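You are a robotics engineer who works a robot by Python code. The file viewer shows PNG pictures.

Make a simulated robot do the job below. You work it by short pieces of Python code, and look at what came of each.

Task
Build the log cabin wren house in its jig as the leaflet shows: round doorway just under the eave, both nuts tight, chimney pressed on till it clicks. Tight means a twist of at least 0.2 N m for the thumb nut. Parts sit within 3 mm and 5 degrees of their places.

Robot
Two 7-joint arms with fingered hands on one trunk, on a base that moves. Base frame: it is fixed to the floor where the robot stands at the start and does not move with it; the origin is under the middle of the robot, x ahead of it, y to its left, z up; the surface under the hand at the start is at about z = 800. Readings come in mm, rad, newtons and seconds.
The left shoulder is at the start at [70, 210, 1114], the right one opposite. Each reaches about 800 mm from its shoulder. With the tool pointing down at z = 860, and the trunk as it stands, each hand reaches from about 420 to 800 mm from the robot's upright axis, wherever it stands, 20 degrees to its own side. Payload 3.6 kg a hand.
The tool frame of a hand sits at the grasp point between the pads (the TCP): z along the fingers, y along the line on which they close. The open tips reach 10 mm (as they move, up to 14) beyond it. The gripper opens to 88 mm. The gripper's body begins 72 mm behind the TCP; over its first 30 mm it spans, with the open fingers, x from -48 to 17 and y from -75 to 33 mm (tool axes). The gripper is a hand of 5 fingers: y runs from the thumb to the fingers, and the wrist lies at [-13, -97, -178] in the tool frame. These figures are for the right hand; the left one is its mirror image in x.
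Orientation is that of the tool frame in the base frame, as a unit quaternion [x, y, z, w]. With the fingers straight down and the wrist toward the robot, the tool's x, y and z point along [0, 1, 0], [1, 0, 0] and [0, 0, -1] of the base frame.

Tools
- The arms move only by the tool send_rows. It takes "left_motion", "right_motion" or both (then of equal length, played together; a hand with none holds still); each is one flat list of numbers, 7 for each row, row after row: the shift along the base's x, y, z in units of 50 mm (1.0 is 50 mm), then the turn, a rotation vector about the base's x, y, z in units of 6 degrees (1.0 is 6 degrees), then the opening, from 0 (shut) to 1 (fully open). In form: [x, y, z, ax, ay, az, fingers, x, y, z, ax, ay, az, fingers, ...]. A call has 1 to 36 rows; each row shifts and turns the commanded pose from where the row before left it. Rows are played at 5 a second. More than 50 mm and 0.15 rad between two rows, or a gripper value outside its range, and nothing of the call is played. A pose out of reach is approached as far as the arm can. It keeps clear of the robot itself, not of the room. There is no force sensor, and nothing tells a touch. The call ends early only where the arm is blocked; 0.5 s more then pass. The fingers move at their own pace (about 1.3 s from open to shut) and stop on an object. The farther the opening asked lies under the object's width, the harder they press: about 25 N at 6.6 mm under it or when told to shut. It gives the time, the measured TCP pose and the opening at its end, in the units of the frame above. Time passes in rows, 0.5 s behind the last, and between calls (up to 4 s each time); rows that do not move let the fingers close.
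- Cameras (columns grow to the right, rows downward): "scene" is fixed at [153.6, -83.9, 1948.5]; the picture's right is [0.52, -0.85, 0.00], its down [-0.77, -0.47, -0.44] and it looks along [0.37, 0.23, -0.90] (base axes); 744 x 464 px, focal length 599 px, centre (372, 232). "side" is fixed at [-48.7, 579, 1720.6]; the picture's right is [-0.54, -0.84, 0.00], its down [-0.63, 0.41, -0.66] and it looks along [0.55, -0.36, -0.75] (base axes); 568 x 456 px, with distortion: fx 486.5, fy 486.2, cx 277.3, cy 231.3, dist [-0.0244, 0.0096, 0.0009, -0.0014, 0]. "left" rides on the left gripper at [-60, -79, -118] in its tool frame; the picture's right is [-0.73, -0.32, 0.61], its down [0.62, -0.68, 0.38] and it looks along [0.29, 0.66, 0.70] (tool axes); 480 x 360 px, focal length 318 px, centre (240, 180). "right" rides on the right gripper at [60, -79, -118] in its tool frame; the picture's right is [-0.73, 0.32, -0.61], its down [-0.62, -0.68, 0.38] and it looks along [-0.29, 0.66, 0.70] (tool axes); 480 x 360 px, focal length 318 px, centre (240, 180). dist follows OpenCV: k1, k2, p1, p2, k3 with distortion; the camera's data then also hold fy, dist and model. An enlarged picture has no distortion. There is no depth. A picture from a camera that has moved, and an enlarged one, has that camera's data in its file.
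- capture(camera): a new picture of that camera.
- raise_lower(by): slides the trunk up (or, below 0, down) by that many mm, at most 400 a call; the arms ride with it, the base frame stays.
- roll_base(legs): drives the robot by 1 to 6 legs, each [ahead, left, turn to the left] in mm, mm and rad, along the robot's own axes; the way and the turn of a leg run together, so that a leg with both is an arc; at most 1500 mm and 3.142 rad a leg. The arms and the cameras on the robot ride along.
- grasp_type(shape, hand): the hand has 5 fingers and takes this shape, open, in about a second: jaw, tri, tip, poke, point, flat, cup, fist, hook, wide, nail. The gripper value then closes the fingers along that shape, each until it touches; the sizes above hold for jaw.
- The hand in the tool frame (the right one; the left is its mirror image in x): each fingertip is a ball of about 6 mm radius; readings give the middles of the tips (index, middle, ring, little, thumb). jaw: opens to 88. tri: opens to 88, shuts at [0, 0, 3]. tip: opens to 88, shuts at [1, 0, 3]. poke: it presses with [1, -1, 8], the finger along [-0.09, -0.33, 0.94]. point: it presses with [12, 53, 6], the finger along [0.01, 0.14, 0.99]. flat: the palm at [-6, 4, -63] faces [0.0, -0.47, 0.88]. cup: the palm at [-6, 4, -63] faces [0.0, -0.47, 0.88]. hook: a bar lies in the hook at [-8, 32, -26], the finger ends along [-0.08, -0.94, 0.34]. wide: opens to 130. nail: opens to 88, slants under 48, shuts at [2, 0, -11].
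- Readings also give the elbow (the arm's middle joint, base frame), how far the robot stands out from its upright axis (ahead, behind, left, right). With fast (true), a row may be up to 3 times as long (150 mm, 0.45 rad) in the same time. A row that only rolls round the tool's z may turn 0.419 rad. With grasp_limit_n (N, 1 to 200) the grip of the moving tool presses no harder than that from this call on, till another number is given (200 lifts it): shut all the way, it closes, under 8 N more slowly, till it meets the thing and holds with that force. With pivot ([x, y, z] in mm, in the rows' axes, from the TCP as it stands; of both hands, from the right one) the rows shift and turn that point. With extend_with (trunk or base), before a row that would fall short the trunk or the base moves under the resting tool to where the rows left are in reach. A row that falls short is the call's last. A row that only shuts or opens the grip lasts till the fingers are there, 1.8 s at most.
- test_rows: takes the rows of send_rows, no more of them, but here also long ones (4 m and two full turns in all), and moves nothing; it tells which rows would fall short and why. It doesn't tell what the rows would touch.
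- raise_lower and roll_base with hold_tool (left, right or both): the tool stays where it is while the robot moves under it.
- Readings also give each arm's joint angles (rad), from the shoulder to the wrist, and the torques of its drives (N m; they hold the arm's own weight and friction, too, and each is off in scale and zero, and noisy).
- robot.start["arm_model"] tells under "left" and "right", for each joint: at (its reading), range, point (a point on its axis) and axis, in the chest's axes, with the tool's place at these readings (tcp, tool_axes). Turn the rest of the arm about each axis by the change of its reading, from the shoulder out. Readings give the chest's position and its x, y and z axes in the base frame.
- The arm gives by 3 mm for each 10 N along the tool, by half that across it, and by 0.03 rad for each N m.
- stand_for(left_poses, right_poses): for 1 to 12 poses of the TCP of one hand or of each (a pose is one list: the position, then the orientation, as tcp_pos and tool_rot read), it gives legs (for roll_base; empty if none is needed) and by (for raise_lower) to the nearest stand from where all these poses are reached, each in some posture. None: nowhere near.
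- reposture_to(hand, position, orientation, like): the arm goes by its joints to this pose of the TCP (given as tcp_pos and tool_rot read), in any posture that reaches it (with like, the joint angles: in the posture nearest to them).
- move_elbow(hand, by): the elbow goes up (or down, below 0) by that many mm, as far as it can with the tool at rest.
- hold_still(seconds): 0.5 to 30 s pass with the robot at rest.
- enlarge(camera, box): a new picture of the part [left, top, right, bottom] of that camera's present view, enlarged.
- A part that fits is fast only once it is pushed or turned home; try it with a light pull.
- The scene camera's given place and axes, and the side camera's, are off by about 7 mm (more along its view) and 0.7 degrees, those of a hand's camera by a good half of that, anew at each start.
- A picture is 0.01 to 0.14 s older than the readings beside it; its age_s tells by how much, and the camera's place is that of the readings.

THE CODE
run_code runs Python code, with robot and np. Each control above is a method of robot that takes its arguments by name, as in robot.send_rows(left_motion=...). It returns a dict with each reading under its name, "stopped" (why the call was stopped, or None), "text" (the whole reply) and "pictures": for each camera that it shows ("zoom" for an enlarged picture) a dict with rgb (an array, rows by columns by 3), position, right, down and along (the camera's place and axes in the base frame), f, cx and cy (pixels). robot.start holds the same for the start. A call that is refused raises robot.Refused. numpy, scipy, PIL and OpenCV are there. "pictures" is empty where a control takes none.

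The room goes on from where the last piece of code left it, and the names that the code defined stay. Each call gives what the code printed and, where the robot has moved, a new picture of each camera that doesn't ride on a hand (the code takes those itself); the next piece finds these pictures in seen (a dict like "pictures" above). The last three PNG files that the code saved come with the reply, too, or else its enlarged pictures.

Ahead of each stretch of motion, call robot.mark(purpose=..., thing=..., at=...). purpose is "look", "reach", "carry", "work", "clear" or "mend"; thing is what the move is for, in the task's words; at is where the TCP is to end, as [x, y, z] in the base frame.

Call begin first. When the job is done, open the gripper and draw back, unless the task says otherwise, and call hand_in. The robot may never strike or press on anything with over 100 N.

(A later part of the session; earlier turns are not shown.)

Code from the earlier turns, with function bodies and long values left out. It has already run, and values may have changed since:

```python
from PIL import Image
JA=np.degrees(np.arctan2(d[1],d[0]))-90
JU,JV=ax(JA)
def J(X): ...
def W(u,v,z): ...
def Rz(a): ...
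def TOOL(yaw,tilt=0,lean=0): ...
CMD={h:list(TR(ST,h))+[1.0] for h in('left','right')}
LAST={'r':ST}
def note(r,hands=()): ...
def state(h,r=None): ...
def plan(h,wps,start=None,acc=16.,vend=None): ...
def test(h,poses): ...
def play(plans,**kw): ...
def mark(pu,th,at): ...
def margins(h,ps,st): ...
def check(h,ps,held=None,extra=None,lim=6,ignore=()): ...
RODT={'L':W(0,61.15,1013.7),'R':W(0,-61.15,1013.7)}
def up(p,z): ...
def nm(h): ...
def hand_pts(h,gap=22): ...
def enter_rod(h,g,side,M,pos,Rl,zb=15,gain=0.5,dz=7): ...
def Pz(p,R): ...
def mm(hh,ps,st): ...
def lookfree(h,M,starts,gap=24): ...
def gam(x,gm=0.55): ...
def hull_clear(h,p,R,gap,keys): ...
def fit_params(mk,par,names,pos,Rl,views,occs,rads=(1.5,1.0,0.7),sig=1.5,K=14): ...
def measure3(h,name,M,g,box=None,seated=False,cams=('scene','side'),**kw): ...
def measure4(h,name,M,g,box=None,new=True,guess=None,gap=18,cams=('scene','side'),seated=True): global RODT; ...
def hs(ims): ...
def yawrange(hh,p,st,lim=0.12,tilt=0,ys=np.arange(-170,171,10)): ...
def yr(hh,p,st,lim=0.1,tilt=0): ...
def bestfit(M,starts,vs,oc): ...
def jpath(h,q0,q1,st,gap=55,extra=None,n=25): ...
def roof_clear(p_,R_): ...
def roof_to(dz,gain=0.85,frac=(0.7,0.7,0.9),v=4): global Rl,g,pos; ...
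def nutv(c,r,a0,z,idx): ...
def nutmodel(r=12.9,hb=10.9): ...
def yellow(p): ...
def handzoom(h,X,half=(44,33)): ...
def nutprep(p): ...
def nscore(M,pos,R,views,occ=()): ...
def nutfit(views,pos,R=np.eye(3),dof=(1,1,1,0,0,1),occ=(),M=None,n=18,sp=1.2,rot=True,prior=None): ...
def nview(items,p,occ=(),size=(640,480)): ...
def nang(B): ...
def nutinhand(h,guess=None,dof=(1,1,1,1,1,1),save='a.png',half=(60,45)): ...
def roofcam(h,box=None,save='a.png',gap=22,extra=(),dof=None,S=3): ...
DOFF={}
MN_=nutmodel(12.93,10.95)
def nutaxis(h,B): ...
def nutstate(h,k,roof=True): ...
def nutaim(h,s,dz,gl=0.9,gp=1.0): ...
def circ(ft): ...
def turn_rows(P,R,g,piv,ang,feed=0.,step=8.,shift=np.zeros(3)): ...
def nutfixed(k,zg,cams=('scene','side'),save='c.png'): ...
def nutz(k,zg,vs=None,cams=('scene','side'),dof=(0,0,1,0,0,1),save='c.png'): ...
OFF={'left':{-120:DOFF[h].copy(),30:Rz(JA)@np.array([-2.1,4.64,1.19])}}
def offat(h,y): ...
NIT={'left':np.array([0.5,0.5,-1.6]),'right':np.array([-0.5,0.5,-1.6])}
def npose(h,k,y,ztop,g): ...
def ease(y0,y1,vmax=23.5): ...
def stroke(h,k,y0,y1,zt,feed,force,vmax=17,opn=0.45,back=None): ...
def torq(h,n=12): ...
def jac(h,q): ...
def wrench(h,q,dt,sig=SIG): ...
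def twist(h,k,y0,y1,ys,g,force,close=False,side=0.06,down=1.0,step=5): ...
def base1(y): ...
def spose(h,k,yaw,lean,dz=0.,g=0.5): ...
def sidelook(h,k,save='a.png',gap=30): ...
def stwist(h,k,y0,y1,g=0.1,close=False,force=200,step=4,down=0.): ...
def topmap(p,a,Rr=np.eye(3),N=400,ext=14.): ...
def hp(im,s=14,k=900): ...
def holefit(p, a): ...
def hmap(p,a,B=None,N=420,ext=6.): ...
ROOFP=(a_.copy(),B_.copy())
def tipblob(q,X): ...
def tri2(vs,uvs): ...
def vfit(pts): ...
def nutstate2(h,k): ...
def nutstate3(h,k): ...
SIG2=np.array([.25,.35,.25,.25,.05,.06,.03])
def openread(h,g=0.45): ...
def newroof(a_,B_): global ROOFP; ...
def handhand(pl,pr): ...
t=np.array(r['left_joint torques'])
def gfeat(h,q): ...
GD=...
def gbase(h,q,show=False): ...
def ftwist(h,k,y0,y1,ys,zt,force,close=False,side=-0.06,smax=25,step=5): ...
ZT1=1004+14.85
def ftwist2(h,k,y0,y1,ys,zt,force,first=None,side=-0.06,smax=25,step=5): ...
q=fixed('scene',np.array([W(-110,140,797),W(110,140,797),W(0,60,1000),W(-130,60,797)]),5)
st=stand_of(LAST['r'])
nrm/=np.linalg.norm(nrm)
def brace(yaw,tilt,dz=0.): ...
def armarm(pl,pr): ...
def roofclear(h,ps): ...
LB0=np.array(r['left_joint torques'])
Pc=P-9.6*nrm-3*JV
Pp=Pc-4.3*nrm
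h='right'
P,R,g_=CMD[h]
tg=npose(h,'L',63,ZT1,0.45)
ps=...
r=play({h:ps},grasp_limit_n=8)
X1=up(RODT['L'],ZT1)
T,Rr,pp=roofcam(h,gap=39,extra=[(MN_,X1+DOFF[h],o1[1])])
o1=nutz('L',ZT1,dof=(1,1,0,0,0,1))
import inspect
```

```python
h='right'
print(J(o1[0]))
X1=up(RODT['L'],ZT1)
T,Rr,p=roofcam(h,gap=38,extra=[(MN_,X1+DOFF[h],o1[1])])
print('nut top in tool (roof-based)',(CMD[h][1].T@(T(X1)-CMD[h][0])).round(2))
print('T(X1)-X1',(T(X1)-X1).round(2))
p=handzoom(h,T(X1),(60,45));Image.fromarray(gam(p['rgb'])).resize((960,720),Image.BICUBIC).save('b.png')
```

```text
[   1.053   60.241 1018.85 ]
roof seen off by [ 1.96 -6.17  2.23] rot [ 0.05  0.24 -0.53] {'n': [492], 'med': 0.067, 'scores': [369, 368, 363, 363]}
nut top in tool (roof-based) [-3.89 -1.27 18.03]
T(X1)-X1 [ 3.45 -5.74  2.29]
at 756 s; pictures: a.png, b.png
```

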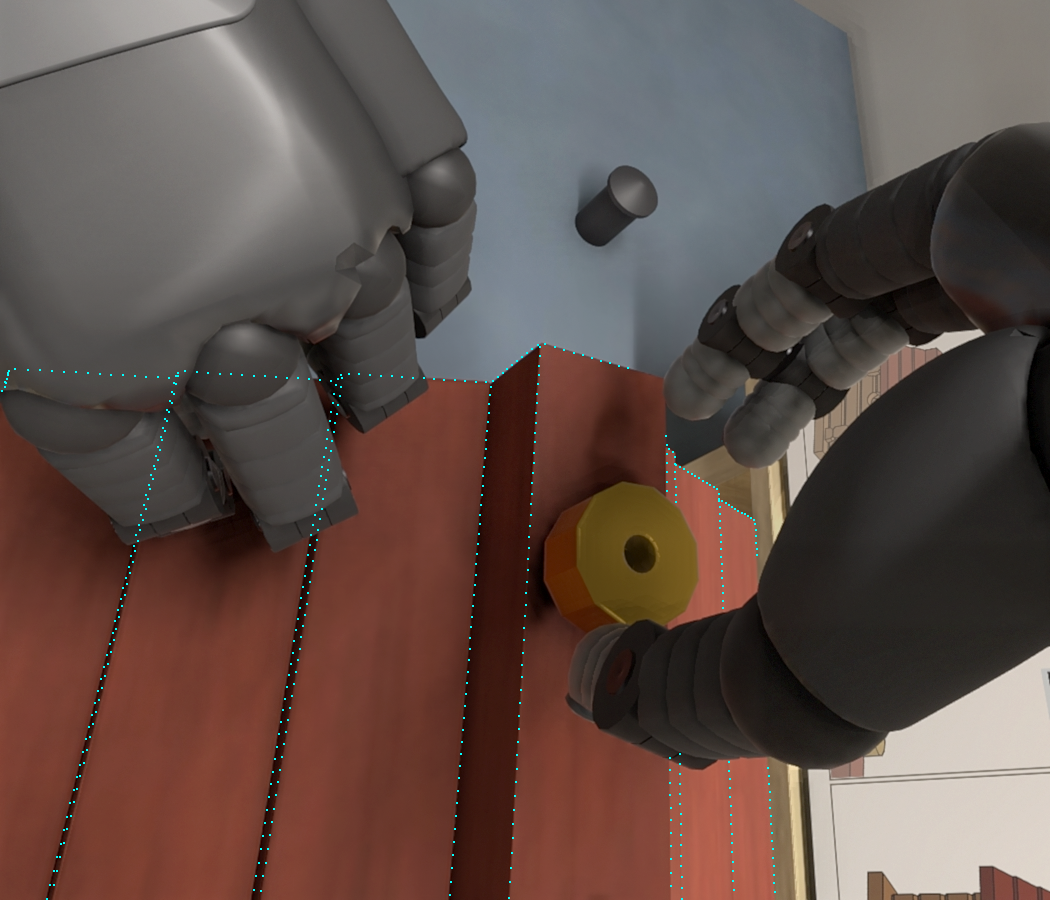

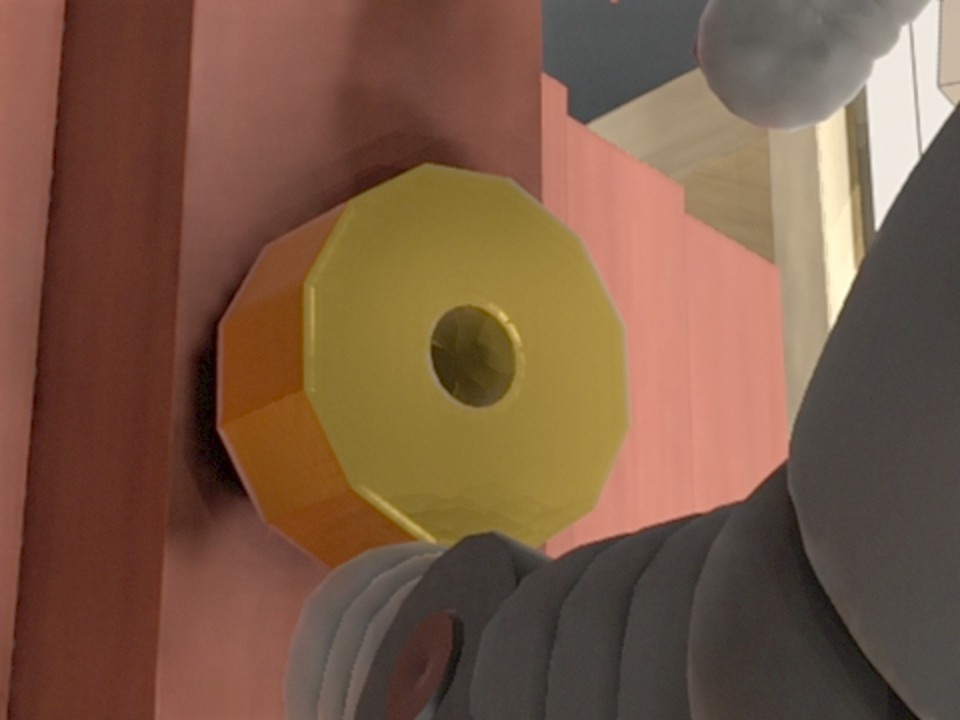

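```python
pz=p
a_,B_,info=nutfit([pz],T(X1),dof=(1,1,0,0,0,1),sp=0.8,n=12)
print('nut in tool',(CMD[h][1].T@(a_-CMD[h][0])).round(2),'ang',nang(B_),info)
nview([(MN_,a_,B_)],pz,size=(960,720)) if False else None
Image.fromarray(nview([(MN_,a_,B_)],pz,size=(960,720))).save('b.png')
print((a_-X1).round(2))
```

```text
nut in tool [-2.85 -1.13 18.03] ang 3.046540815943093 {'n': [134], 'med': 0.059, 'sc': [103, 103, 102, 102]}
[ 2.51 -5.27  2.29]
at 756 s; pictures: b.png
```

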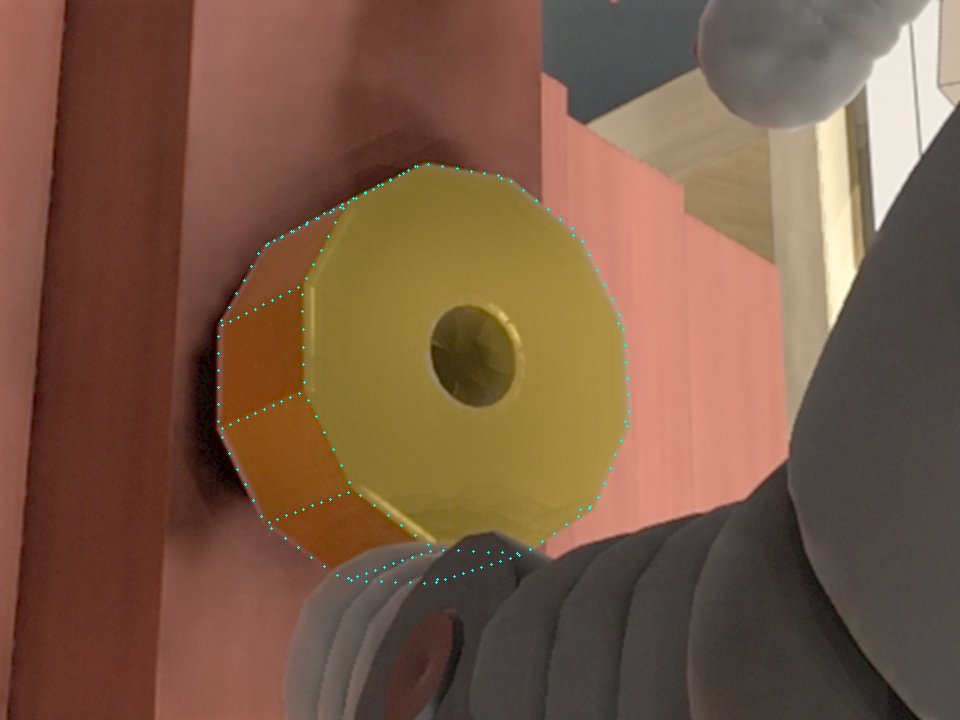

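```python
OFFR_old=dict(OFF['right'])
d=np.array([2.7,-5.35,2.1])-offat('right',63)
OFF['right']={y:offat('right',y)+d for y in (-34,42,67,112)}
print(offat('right',63),offat('right',40))
P,R,g=npose(h,'L',63,ZT1,0.45)
ps=plan(h,[dict(p=up(P,P[2]+12),R=R,g=0.45,v=8,b=5),dict(p=P,v=6)])
print(len(ps),handhand(CMD['left'],ps[-1]),test(h,ps))
mark('reach','thumb nut',P);r=play({h:ps},grasp_limit_n=14)
T,Rr,p=roofcam(h,gap=38,extra=[(MN_,X1+DOFF[h],o1[1])])
print('nut top in tool (roof-based)',(CMD[h][1].T@(T(X1)-CMD[h][0])).round(2))
pz=handzoom(h,T(X1),(60,45))
a_,B_,info=nutfit([pz],T(X1),dof=(1,1,0,0,0,1),sp=0.8,n=12)
print('nut in tool',(CMD[h][1].T@(a_-CMD[h][0])).round(2),'ang',nang(B_),info)
Image.fromarray(nview([(MN_,a_,B_)],pz,size=(960,720))).save('b.png')
print(r['right_joint torques'],r['right_fingertips'])
```

```text
[ 2.7  -5.35  2.1 ] [ 1.997 -4.838  2.012]
4 31 every row is in reach
right t 761.4 tcpJ [   1.7   57.  1019.9] err [0.2 0.4 1.5] rot [-0.43 -0.22  0.1 ] gap 38.4 q [ 1.86  0.32 -1.93  1.59  1.77 -0.67  0.12] marg 0.63 elbowJ [-166. -287. 1263.] chest z 1189.2
roof seen off by [ 1.52 -6.46  1.73] rot [-0.12  0.03 -0.7 ] {'n': [421], 'med': 0.07, 'scores': [312, 309, 308, 308]}
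nut top in tool (roof-based) [-1.07 -1.38 -2.1 ]
nut in tool [-0.21 -1.12 -2.1 ] ang 3.42679853336991 {'n': [124], 'med': 0.072, 'sc': [93, 93, 92, 91]}
[9.93, -0.07, 8.31, -2.51, -0.16, 0.68, -0.08] [[7.6, 24.7, 3.1], [-7.0, 26.0, 3.5], [-21.4, -6.0, -46.2], [-30.8, -7.2, -51.9], [0.0, -26.6, 3.0]]
at 768 s; pictures: scene, side, a.png, b.png
```

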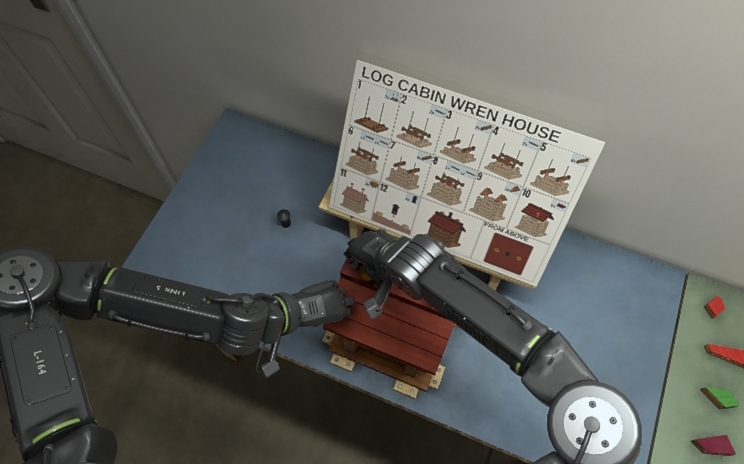

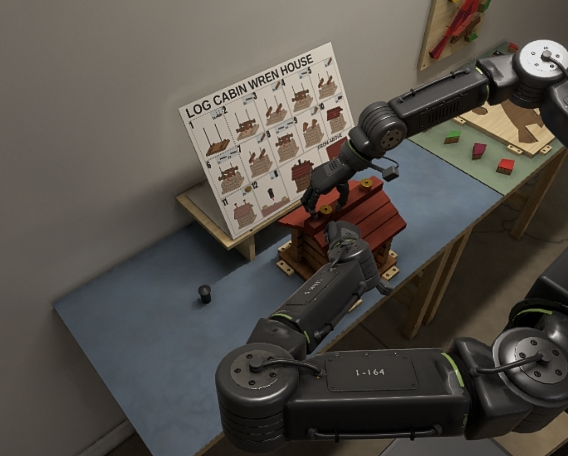

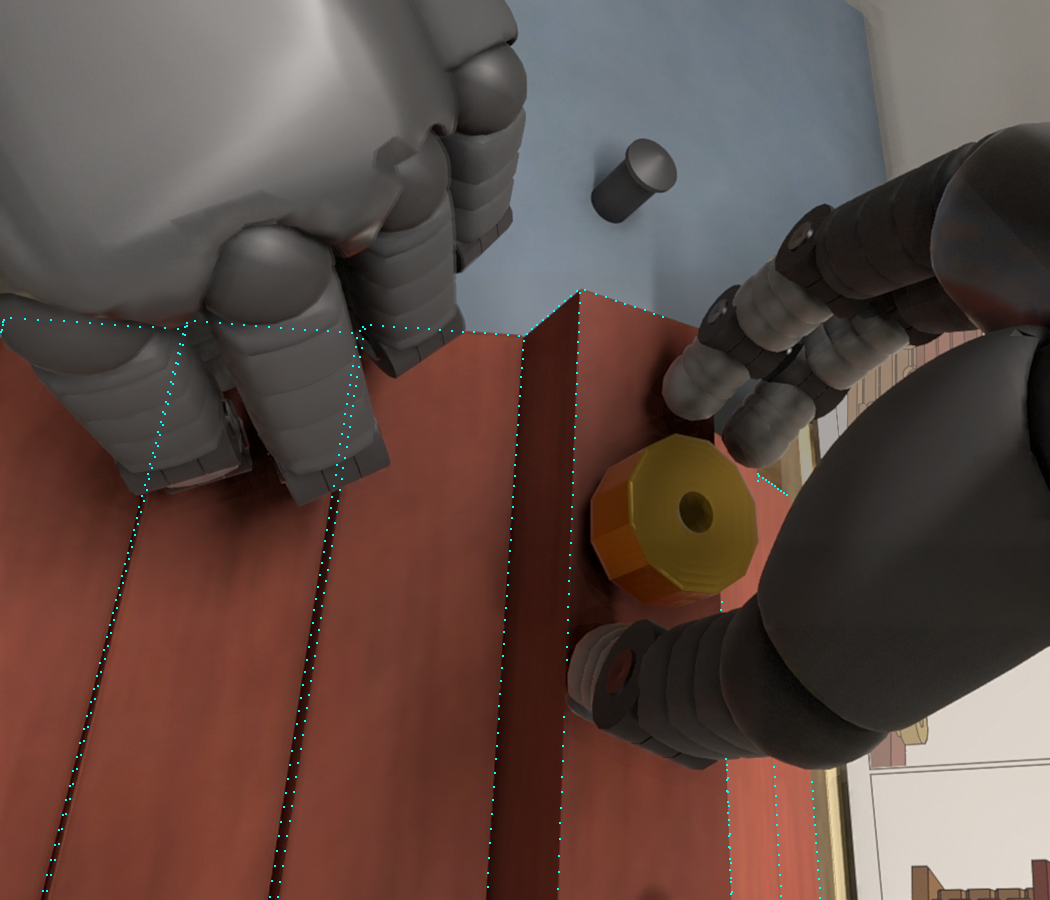

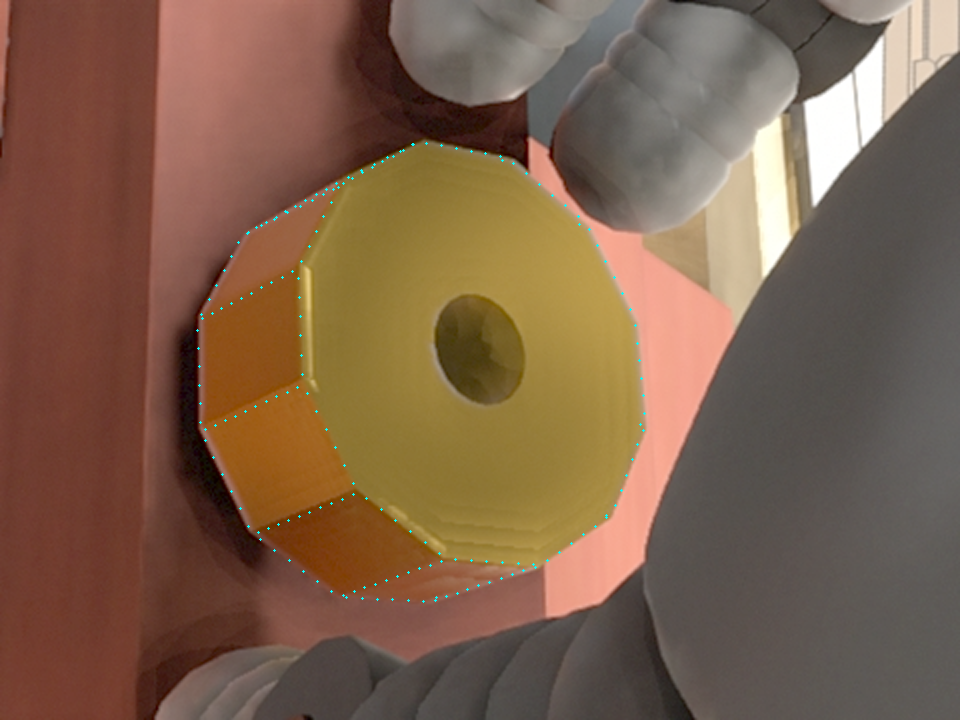

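```python
GD['right'].append((r['right_joint angles'],r['right_joint torques']))
tfree=np.array(r['right_joint torques'])
gbase('right',r['right_joint angles'],show=True)
r=ftwist(h,'L',63,40,ys=63,zt=ZT1,force=14,close=True)
print(r['stopped'], r['left_tcp_pos'], r['left_joint torques'])
```

```text
[[ 0.13  0.43 -0.07  0.53 -0.03 -0.01  0.01]
 [-0.01 -0.08 -0.07 -0.11 -0.02 -0.06  0.  ]
 [ 0.28  0.76 -0.32 -0.18  0.03  0.02  0.  ]
 [-0.53 -0.53  0.33 -0.23  0.05  0.   -0.02]
 [ 0.11 -1.04  0.37 -0.34  0.02 -0.05 -0.02]
 [-0.26  0.35 -0.08  0.26 -0.05  0.09  0.03]]
right t 770.2 tcpJ [   2.    57.  1020.1] err [-0.2  1.   1.8] rot [-0.16 -0.04  0.41] gap 3.0 q [ 2.03  0.24 -2.11  1.7   1.46 -0.64  0.9 ] marg 0.46 elbowJ [-174. -263. 1307.] chest z 1188.8
  tips [[9.8, 10.1, 4.9], [-7.8, 11.0, 4.3], [-3.7, -12.1, 3.4]] centre [0.5 0.6] R 13.3 
  wrench [-4.21  0.96 -0.03  0.02  0.04  0.07] about nut 0.07 res [ 0.13 -0.12 -0.22 -0.22  0.04  0.02 -0.01] tau [10.17  1.97  6.33 -5.52 -0.61 -0.2  -0.16]
None [415.3, 141.8, 968.4] [6.59, 0.16, 2.76, -1.94, -0.1, -0.82, -0.13]
at 770 s; pictures: scene, side, b.png
```

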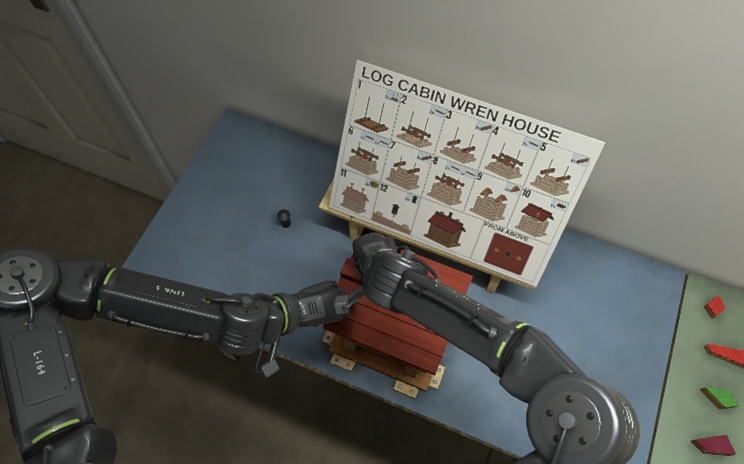

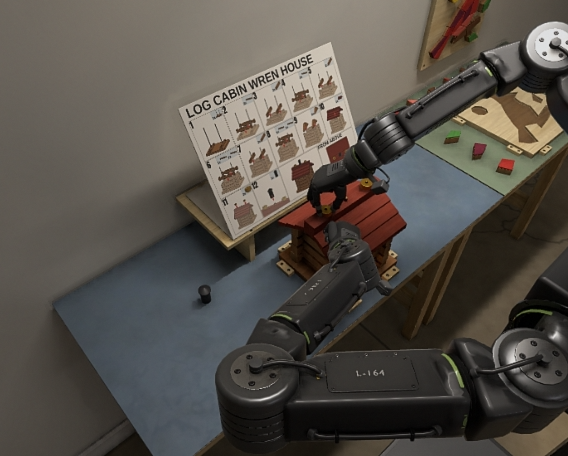

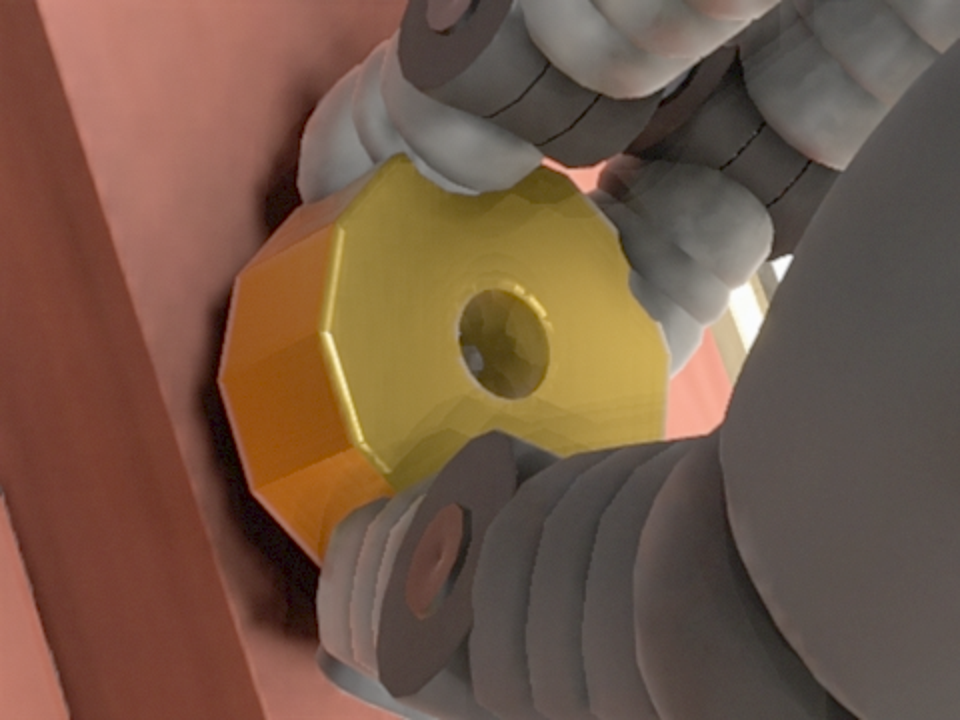

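```python
pz=handzoom(h,CMD[h][0]+CMD[h][1]@np.array([0,-1,2.]),(60,45))
Xg=CMD[h][0]+CMD[h][1]@np.array([0,0,-2.1])
a_,B_,info=nutfit([pz],Xg,dof=(1,1,0,0,0,1),sp=0.8,n=18)
print('nut in tool',(CMD[h][1].T@(a_-CMD[h][0])).round(2),'ang',nang(B_),info)
Image.fromarray(nview([(MN_,a_,B_)],pz,size=(960,720))).save('b.png')
T,Rr,p=roofcam(h,gap=3,extra=[(MN_,a_,B_)])
o=nutz('L',ZT1,dof=(1,1,1,0,0,1))
```

```text
nut in tool [ 1.19 -1.74 -2.1 ] ang 13.515416508870423 {'n': [99], 'med': 0.089, 'sc': [58, 57, 56, 56]}
roof seen off by [-3.42 -1.49 -5.96] rot [ 0.03  0.05 -1.22] {'n': [527], 'med': 0.059, 'scores': [392, 391, 391, 391]}
nut top above ridge 14.52 ang 17.7 uv [ 1.1  60.81] ['-12.83/18/41', '19.05/18/98'] {'n': [50, 138], 'med': 0.102, 'sc': [123, 122, 122, 122]} lean [0. 0.]
at 784 s; pictures: b.png, a.png, c.png
```

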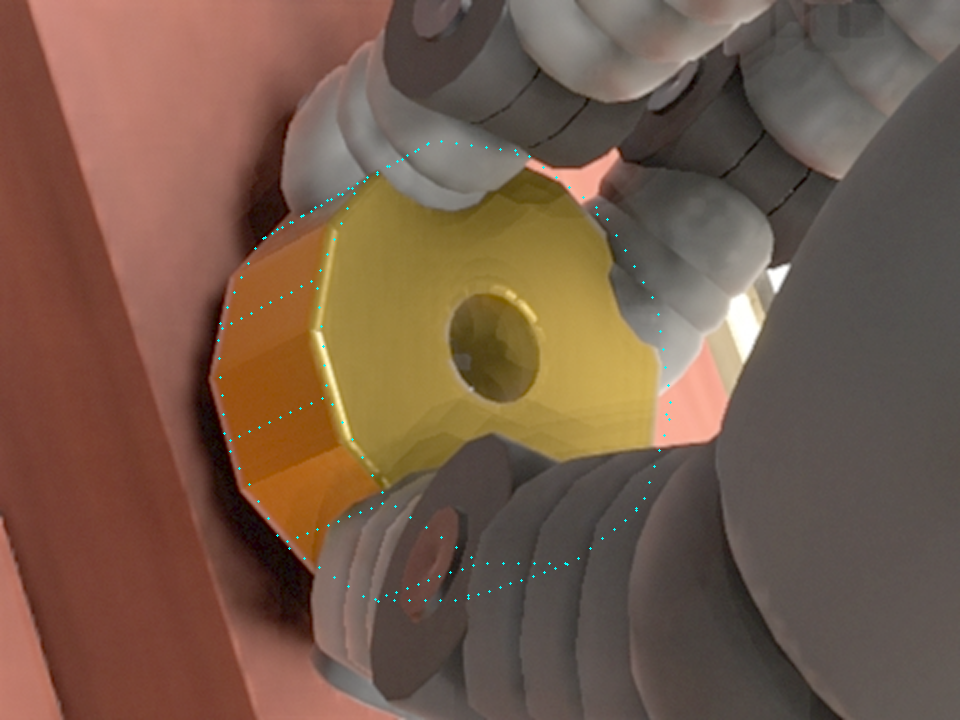

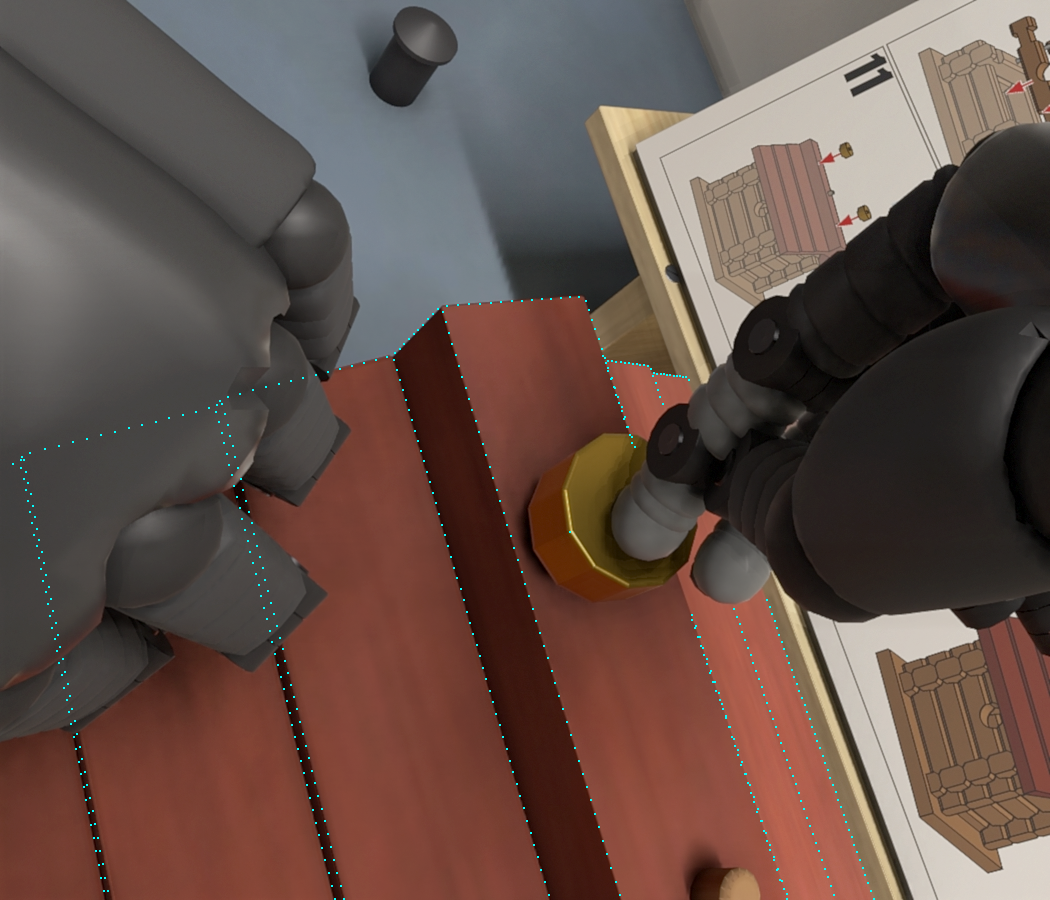

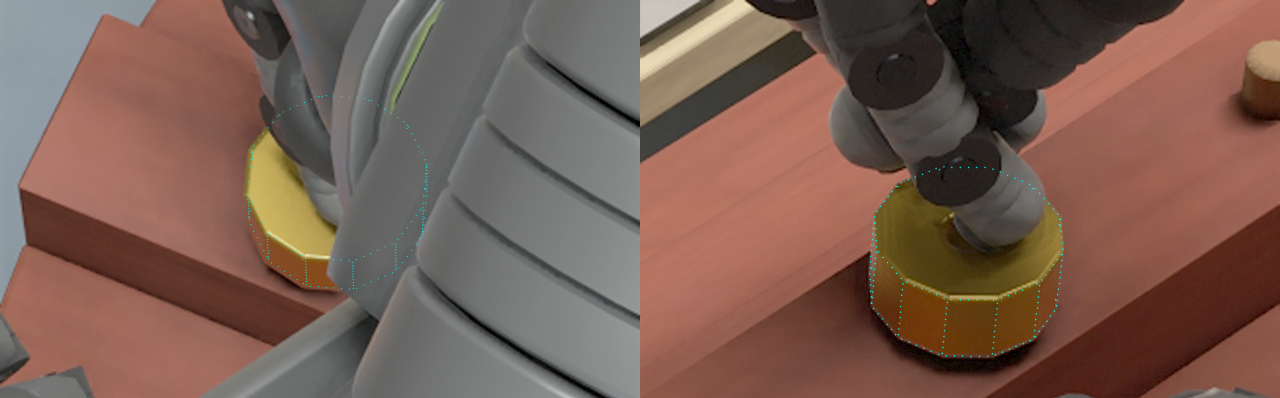

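```python
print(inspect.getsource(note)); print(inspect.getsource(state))
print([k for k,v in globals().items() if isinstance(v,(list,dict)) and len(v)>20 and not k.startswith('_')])
r=robot.capture(camera='right');print(r['text'])
q=r['right_joint angles'];t=np.array(r['right_joint torques'])
print(wrench(h,q,t-gbase(h,q),SIG2)); print(CMD['right'][0]-np.array(r['right_tcp_pos']))
```

```text
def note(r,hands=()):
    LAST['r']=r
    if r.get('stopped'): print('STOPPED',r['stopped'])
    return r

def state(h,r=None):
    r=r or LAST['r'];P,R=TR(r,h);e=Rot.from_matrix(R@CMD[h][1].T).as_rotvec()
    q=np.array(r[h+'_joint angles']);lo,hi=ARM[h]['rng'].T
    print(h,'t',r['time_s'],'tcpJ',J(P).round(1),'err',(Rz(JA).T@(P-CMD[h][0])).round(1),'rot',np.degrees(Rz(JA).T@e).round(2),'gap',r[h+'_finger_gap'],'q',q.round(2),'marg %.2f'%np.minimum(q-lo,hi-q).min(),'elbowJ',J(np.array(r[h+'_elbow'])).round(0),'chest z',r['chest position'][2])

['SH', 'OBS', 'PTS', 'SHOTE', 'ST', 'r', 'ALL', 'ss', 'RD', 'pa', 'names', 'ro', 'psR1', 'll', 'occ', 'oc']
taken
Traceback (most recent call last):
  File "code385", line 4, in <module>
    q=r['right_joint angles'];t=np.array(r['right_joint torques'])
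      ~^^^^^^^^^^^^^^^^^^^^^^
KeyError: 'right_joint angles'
at 788 s; pictures: none, as the robot has not moved
```

```python
r=note(robot.hold_still(seconds=0.5));state('right');state('left')
q=r['right_joint angles'];t=np.array(r['right_joint torques']);print(t,r['right_fingertips'])
print(wrench(h,q,t-gbase(h,q),SIG2))
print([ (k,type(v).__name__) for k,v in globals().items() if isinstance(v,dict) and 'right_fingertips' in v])
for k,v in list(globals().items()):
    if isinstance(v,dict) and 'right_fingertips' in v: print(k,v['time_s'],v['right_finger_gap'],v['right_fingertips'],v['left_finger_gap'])
```

```text
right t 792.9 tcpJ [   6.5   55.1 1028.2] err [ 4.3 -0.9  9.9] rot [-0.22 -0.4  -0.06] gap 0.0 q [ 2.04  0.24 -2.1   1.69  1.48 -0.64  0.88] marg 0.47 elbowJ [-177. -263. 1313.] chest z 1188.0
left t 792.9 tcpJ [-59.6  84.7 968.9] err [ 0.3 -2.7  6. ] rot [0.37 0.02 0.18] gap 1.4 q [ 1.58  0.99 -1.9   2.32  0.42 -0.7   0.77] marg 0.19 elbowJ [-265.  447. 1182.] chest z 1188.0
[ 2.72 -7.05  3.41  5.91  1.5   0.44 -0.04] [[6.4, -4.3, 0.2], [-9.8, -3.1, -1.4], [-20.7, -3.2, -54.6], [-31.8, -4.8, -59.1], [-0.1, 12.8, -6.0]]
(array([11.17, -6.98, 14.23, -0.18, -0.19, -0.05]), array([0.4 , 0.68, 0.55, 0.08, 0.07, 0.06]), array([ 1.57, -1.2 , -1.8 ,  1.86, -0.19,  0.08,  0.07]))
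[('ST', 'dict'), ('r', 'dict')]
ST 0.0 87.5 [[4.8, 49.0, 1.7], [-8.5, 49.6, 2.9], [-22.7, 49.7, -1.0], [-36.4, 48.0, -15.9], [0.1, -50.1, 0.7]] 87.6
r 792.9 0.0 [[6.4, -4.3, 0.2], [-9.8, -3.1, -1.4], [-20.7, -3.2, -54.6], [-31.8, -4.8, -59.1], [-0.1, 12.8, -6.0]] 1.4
at 793 s; pictures: scene, side
```

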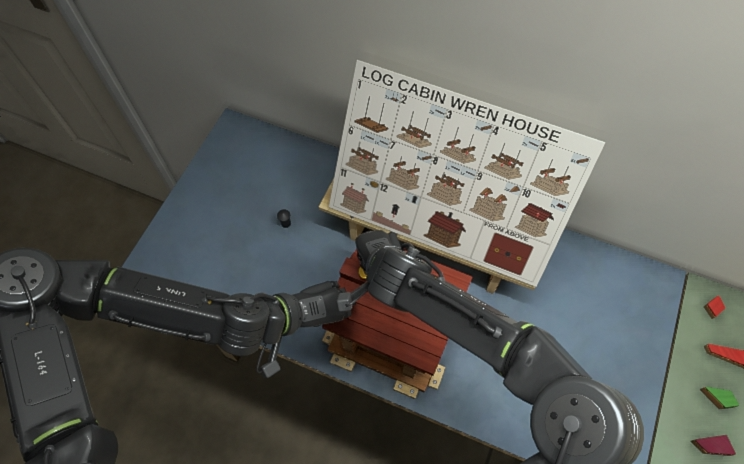

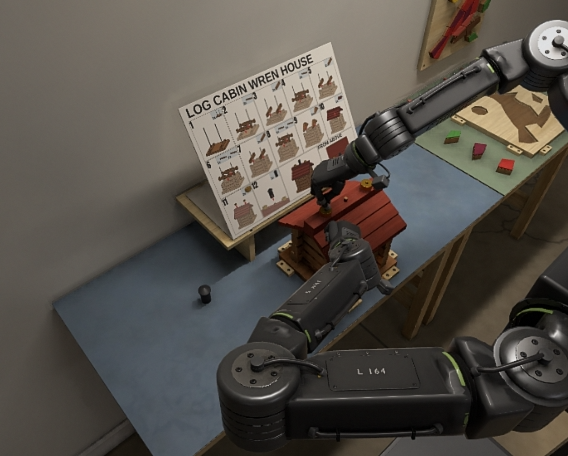

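```python
P,R,g=CMD[h]
Pm=P+Rz(JA)@np.array([4.0,-1.2,8.5])
P2,R2,_=npose(h,'L',63,ZT1+22,0.45)
ps=[(P+(Pm-P)*s,R,0.) for s in (0.3,0.7,1.0)]+[(Pm+[0,0,4],R,0.),(Pm+[0,0,9],R,0.1)]
ps+=plan(h,[dict(p=P2,R=R2,g=0.45,v=12)],start=ps[-1])
ps+=[ps[-1]]*2
print(len(ps),test(h,ps),[handhand(CMD['left'],x) for x in ps[::3]])
mark('mend','thumb nut',P2);r=play({h:ps},grasp_limit_n=8)
print(r['right_fingertips'],r['right_joint torques'])
DOFF[h]=offat(h,63)
T,Rr,p=roofcam(h,gap=38,extra=[(MN_,X1+DOFF[h],o1[1])])
print('nut top in tool (roof-based)',(CMD[h][1].T@(T(X1)-CMD[h][0])).round(2))
pz=handzoom(h,T(X1),(60,45))
a_,B_,info=nutfit([pz],T(X1),dof=(1,1,0,0,0,1),sp=0.8,n=12)
print('nut in tool',(CMD[h][1].T@(a_-CMD[h][0])).round(2),'ang',nang(B_),info)
Image.fromarray(nview([(MN_,a_,B_)],pz,size=(960,720))).save('b.png')
o=nutz('L',ZT1,dof=(1,1,1,0,0,1))
```

```text
19 every row is in reach [31, 37, 41, 41, 38, 35, 35]
right t 801.0 tcpJ [   0.7   57.9 1041.9] err [-0.9  1.4  1.6] rot [-0.25 -0.4   0.44] gap 37.5 q [ 1.89  0.33 -1.9   1.58  1.82 -0.72  0.09] marg 0.67 elbowJ [-167. -287. 1272.] chest z 1186.5
[[6.6, 25.7, 3.2], [-6.9, 24.3, 4.5], [-21.6, -5.3, -47.1], [-31.2, -6.7, -52.0], [-0.8, -25.4, 3.2]] [9.84, 0.57, 8.7, -3.0, -0.03, 0.51, -0.13]
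roof seen off by [ 1.02 -6.46  1.06] rot [-0.02  0.19 -0.49] {'n': [511], 'med': 0.074, 'scores': [390, 387, 387, 386]}
nut top in tool (roof-based) [-0.47 -1.72 20.46]
nut in tool [ 0.46 -1.56 20.46] ang 20.05089364278627 {'n': [146], 'med': 0.07, 'sc': [106, 106, 106, 105]}
nut top above ridge 14.91 ang 19.4 uv [ 1.07 60.18] ['11.09/20/65', '21.93/19/136'] {'n': [94, 148], 'med': 0.087, 'sc': [174, 173, 173, 172]} lean [0. 0.]
at 810 s; pictures: scene, side, a.png, b.png, c.png
```

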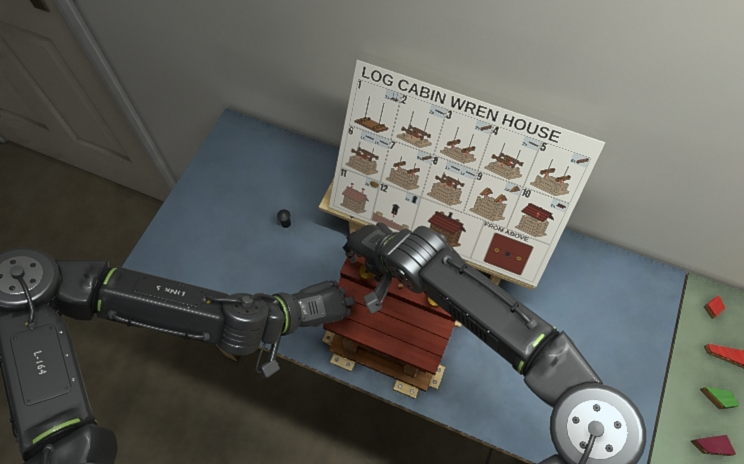

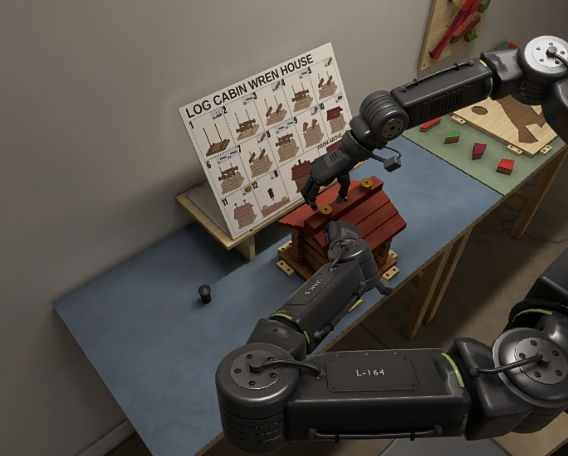

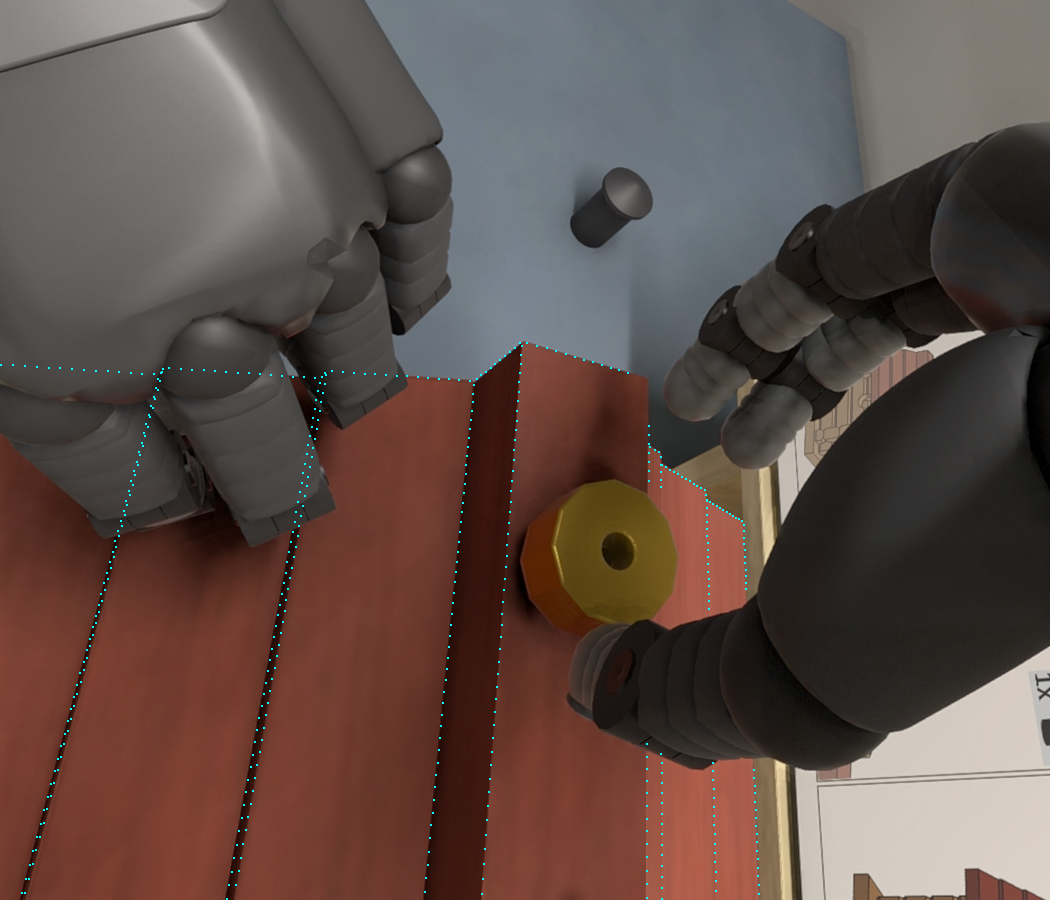

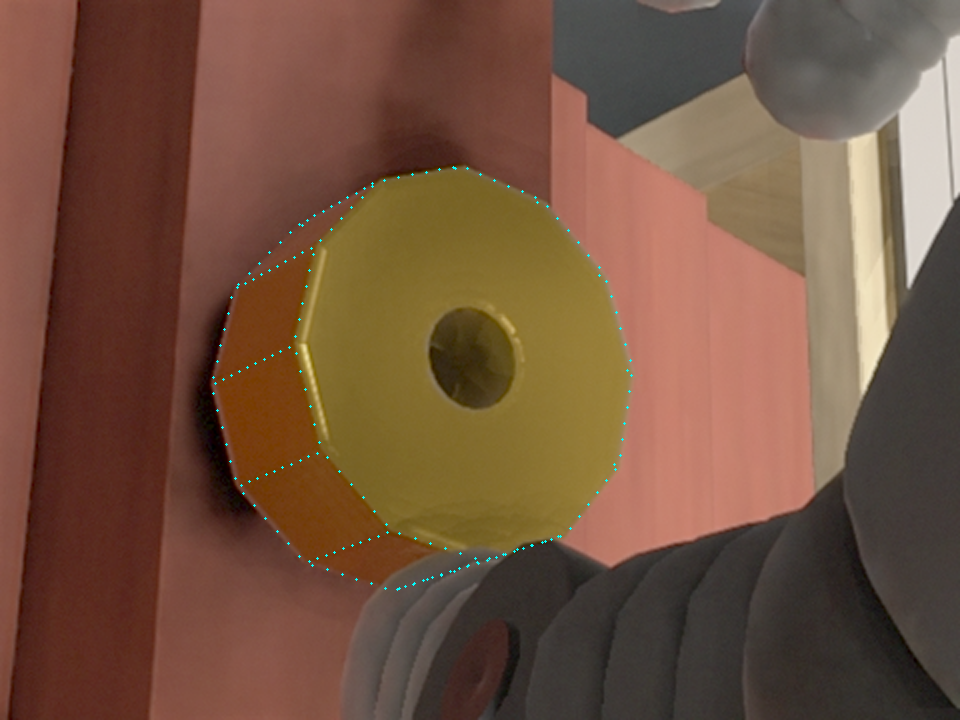

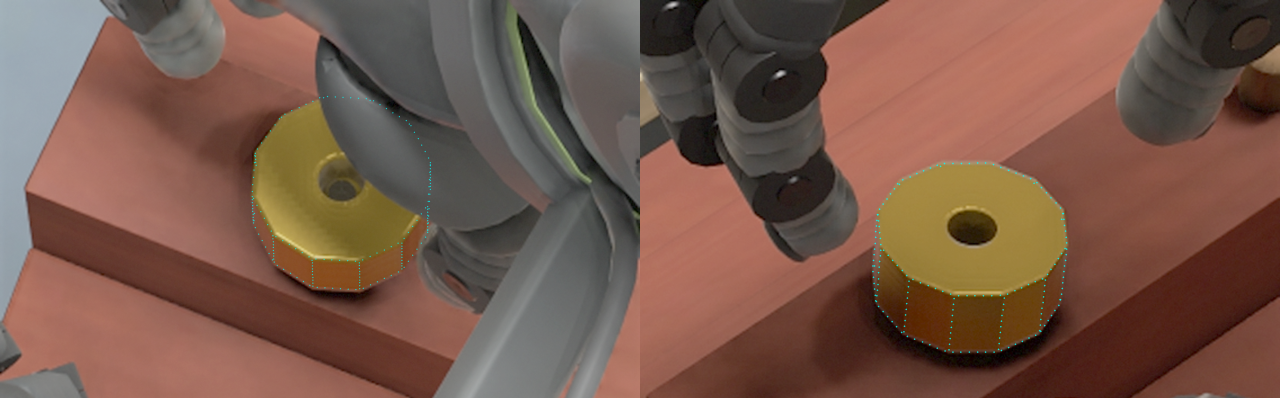

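```python
GD['right'].append((r['right_joint angles'],r['right_joint torques']))
def seatgrip(y=63,zt=ZT1):
    P,R,g=npose(h,'L',y,zt,0.45)
    ps=plan(h,[dict(p=P,R=R,g=0.45,v=8)])
    mark('reach','thumb nut',P);return play({h:ps},grasp_limit_n=14)
# small correction from the last look: nut seen at tool (0,-1.6), z 20.46 with 22 above
d=CMD[h][1]@np.array([0.3,-0.6,0.0])+np.array([0,0,-1.0])
OFF['right']={y:v+d for y,v in OFF['right'].items()}
r=seatgrip()
pz=handzoom(h,CMD[h][0]+CMD[h][1]@np.array([0,-1,2.]),(60,45))
T,Rr,p=roofcam(h,gap=38,extra=[(MN_,X1+DOFF[h],o1[1])])
print('nut top in tool (roof-based)',(CMD[h][1].T@(T(X1)-CMD[h][0])).round(2))
a_,B_,info=nutfit([pz],T(X1),dof=(1,1,0,0,0,1),sp=0.8,n=12)
nt=CMD[h][1].T@(a_-CMD[h][0]);print('nut in tool',nt.round(2),'ang',nang(B_),info, r['right_fingertips'],r['right_joint torques'])
if abs(nt[0])<1.6 and abs(nt[1]+0.9)<1.3 and -3.9<nt[2]<-1.7:
    GD['right'].append((r['right_joint angles'],r['right_joint torques']))
    r=ftwist(h,'L',63,37,ys=63,zt=ZT1,force=14,close=True)
    t0=openread(h)
    GD['right'].append((LAST['r']['right_joint angles'],LAST['r']['right_joint torques']))
    pz=handzoom(h,CMD[h][0]+CMD[h][1]@np.array([0,-1,2.]),(60,45))
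    a_,B_,info=nutfit([pz],CMD[h][0]+CMD[h][1]@np.array([1,-1,nt[2]]),dof=(1,1,0,0,0,1),sp=0.8,n=12)
    print('nut in tool',(CMD[h][1].T@(a_-CMD[h][0])).round(2),'ang',nang(B_),info)
    Image.fromarray(nview([(MN_,a_,B_)],pz,size=(960,720))).save('a.png')
    o=nutz('L',ZT1,dof=(1,1,1,0,0,1))
```

```text
right t 811.0 tcpJ [   0.8   57.1 1018.7] err [-0.2  1.   1.4] rot [-0.36 -0.37  0.44] gap 37.5 q [ 1.86  0.32 -1.94  1.59  1.77 -0.66  0.12] marg 0.63 elbowJ [-163. -284. 1265.] chest z 1188.6
roof seen off by [ 2.18 -6.73  2.5 ] rot [ 0.03 -0.   -0.6 ] {'n': [398], 'med': 0.077, 'scores': [290, 286, 285, 285]}
nut top in tool (roof-based) [-2.   -0.81 -4.03]
nut in tool [-1.12 -0.65 -4.03] ang 18.73907644520932 {'n': [126], 'med': 0.057, 'sc': [104, 103, 103, 102]} [[6.6, 25.7, 3.2], [-6.9, 24.3, 4.5], [-21.6, -5.3, -47.1], [-31.2, -6.7, -52.0], [-0.8, -25.4, 3.2]] [10.12, 0.15, 8.29, -2.3, -0.13, 0.67, -0.09]
at 813 s; pictures: scene, side, a.png
```

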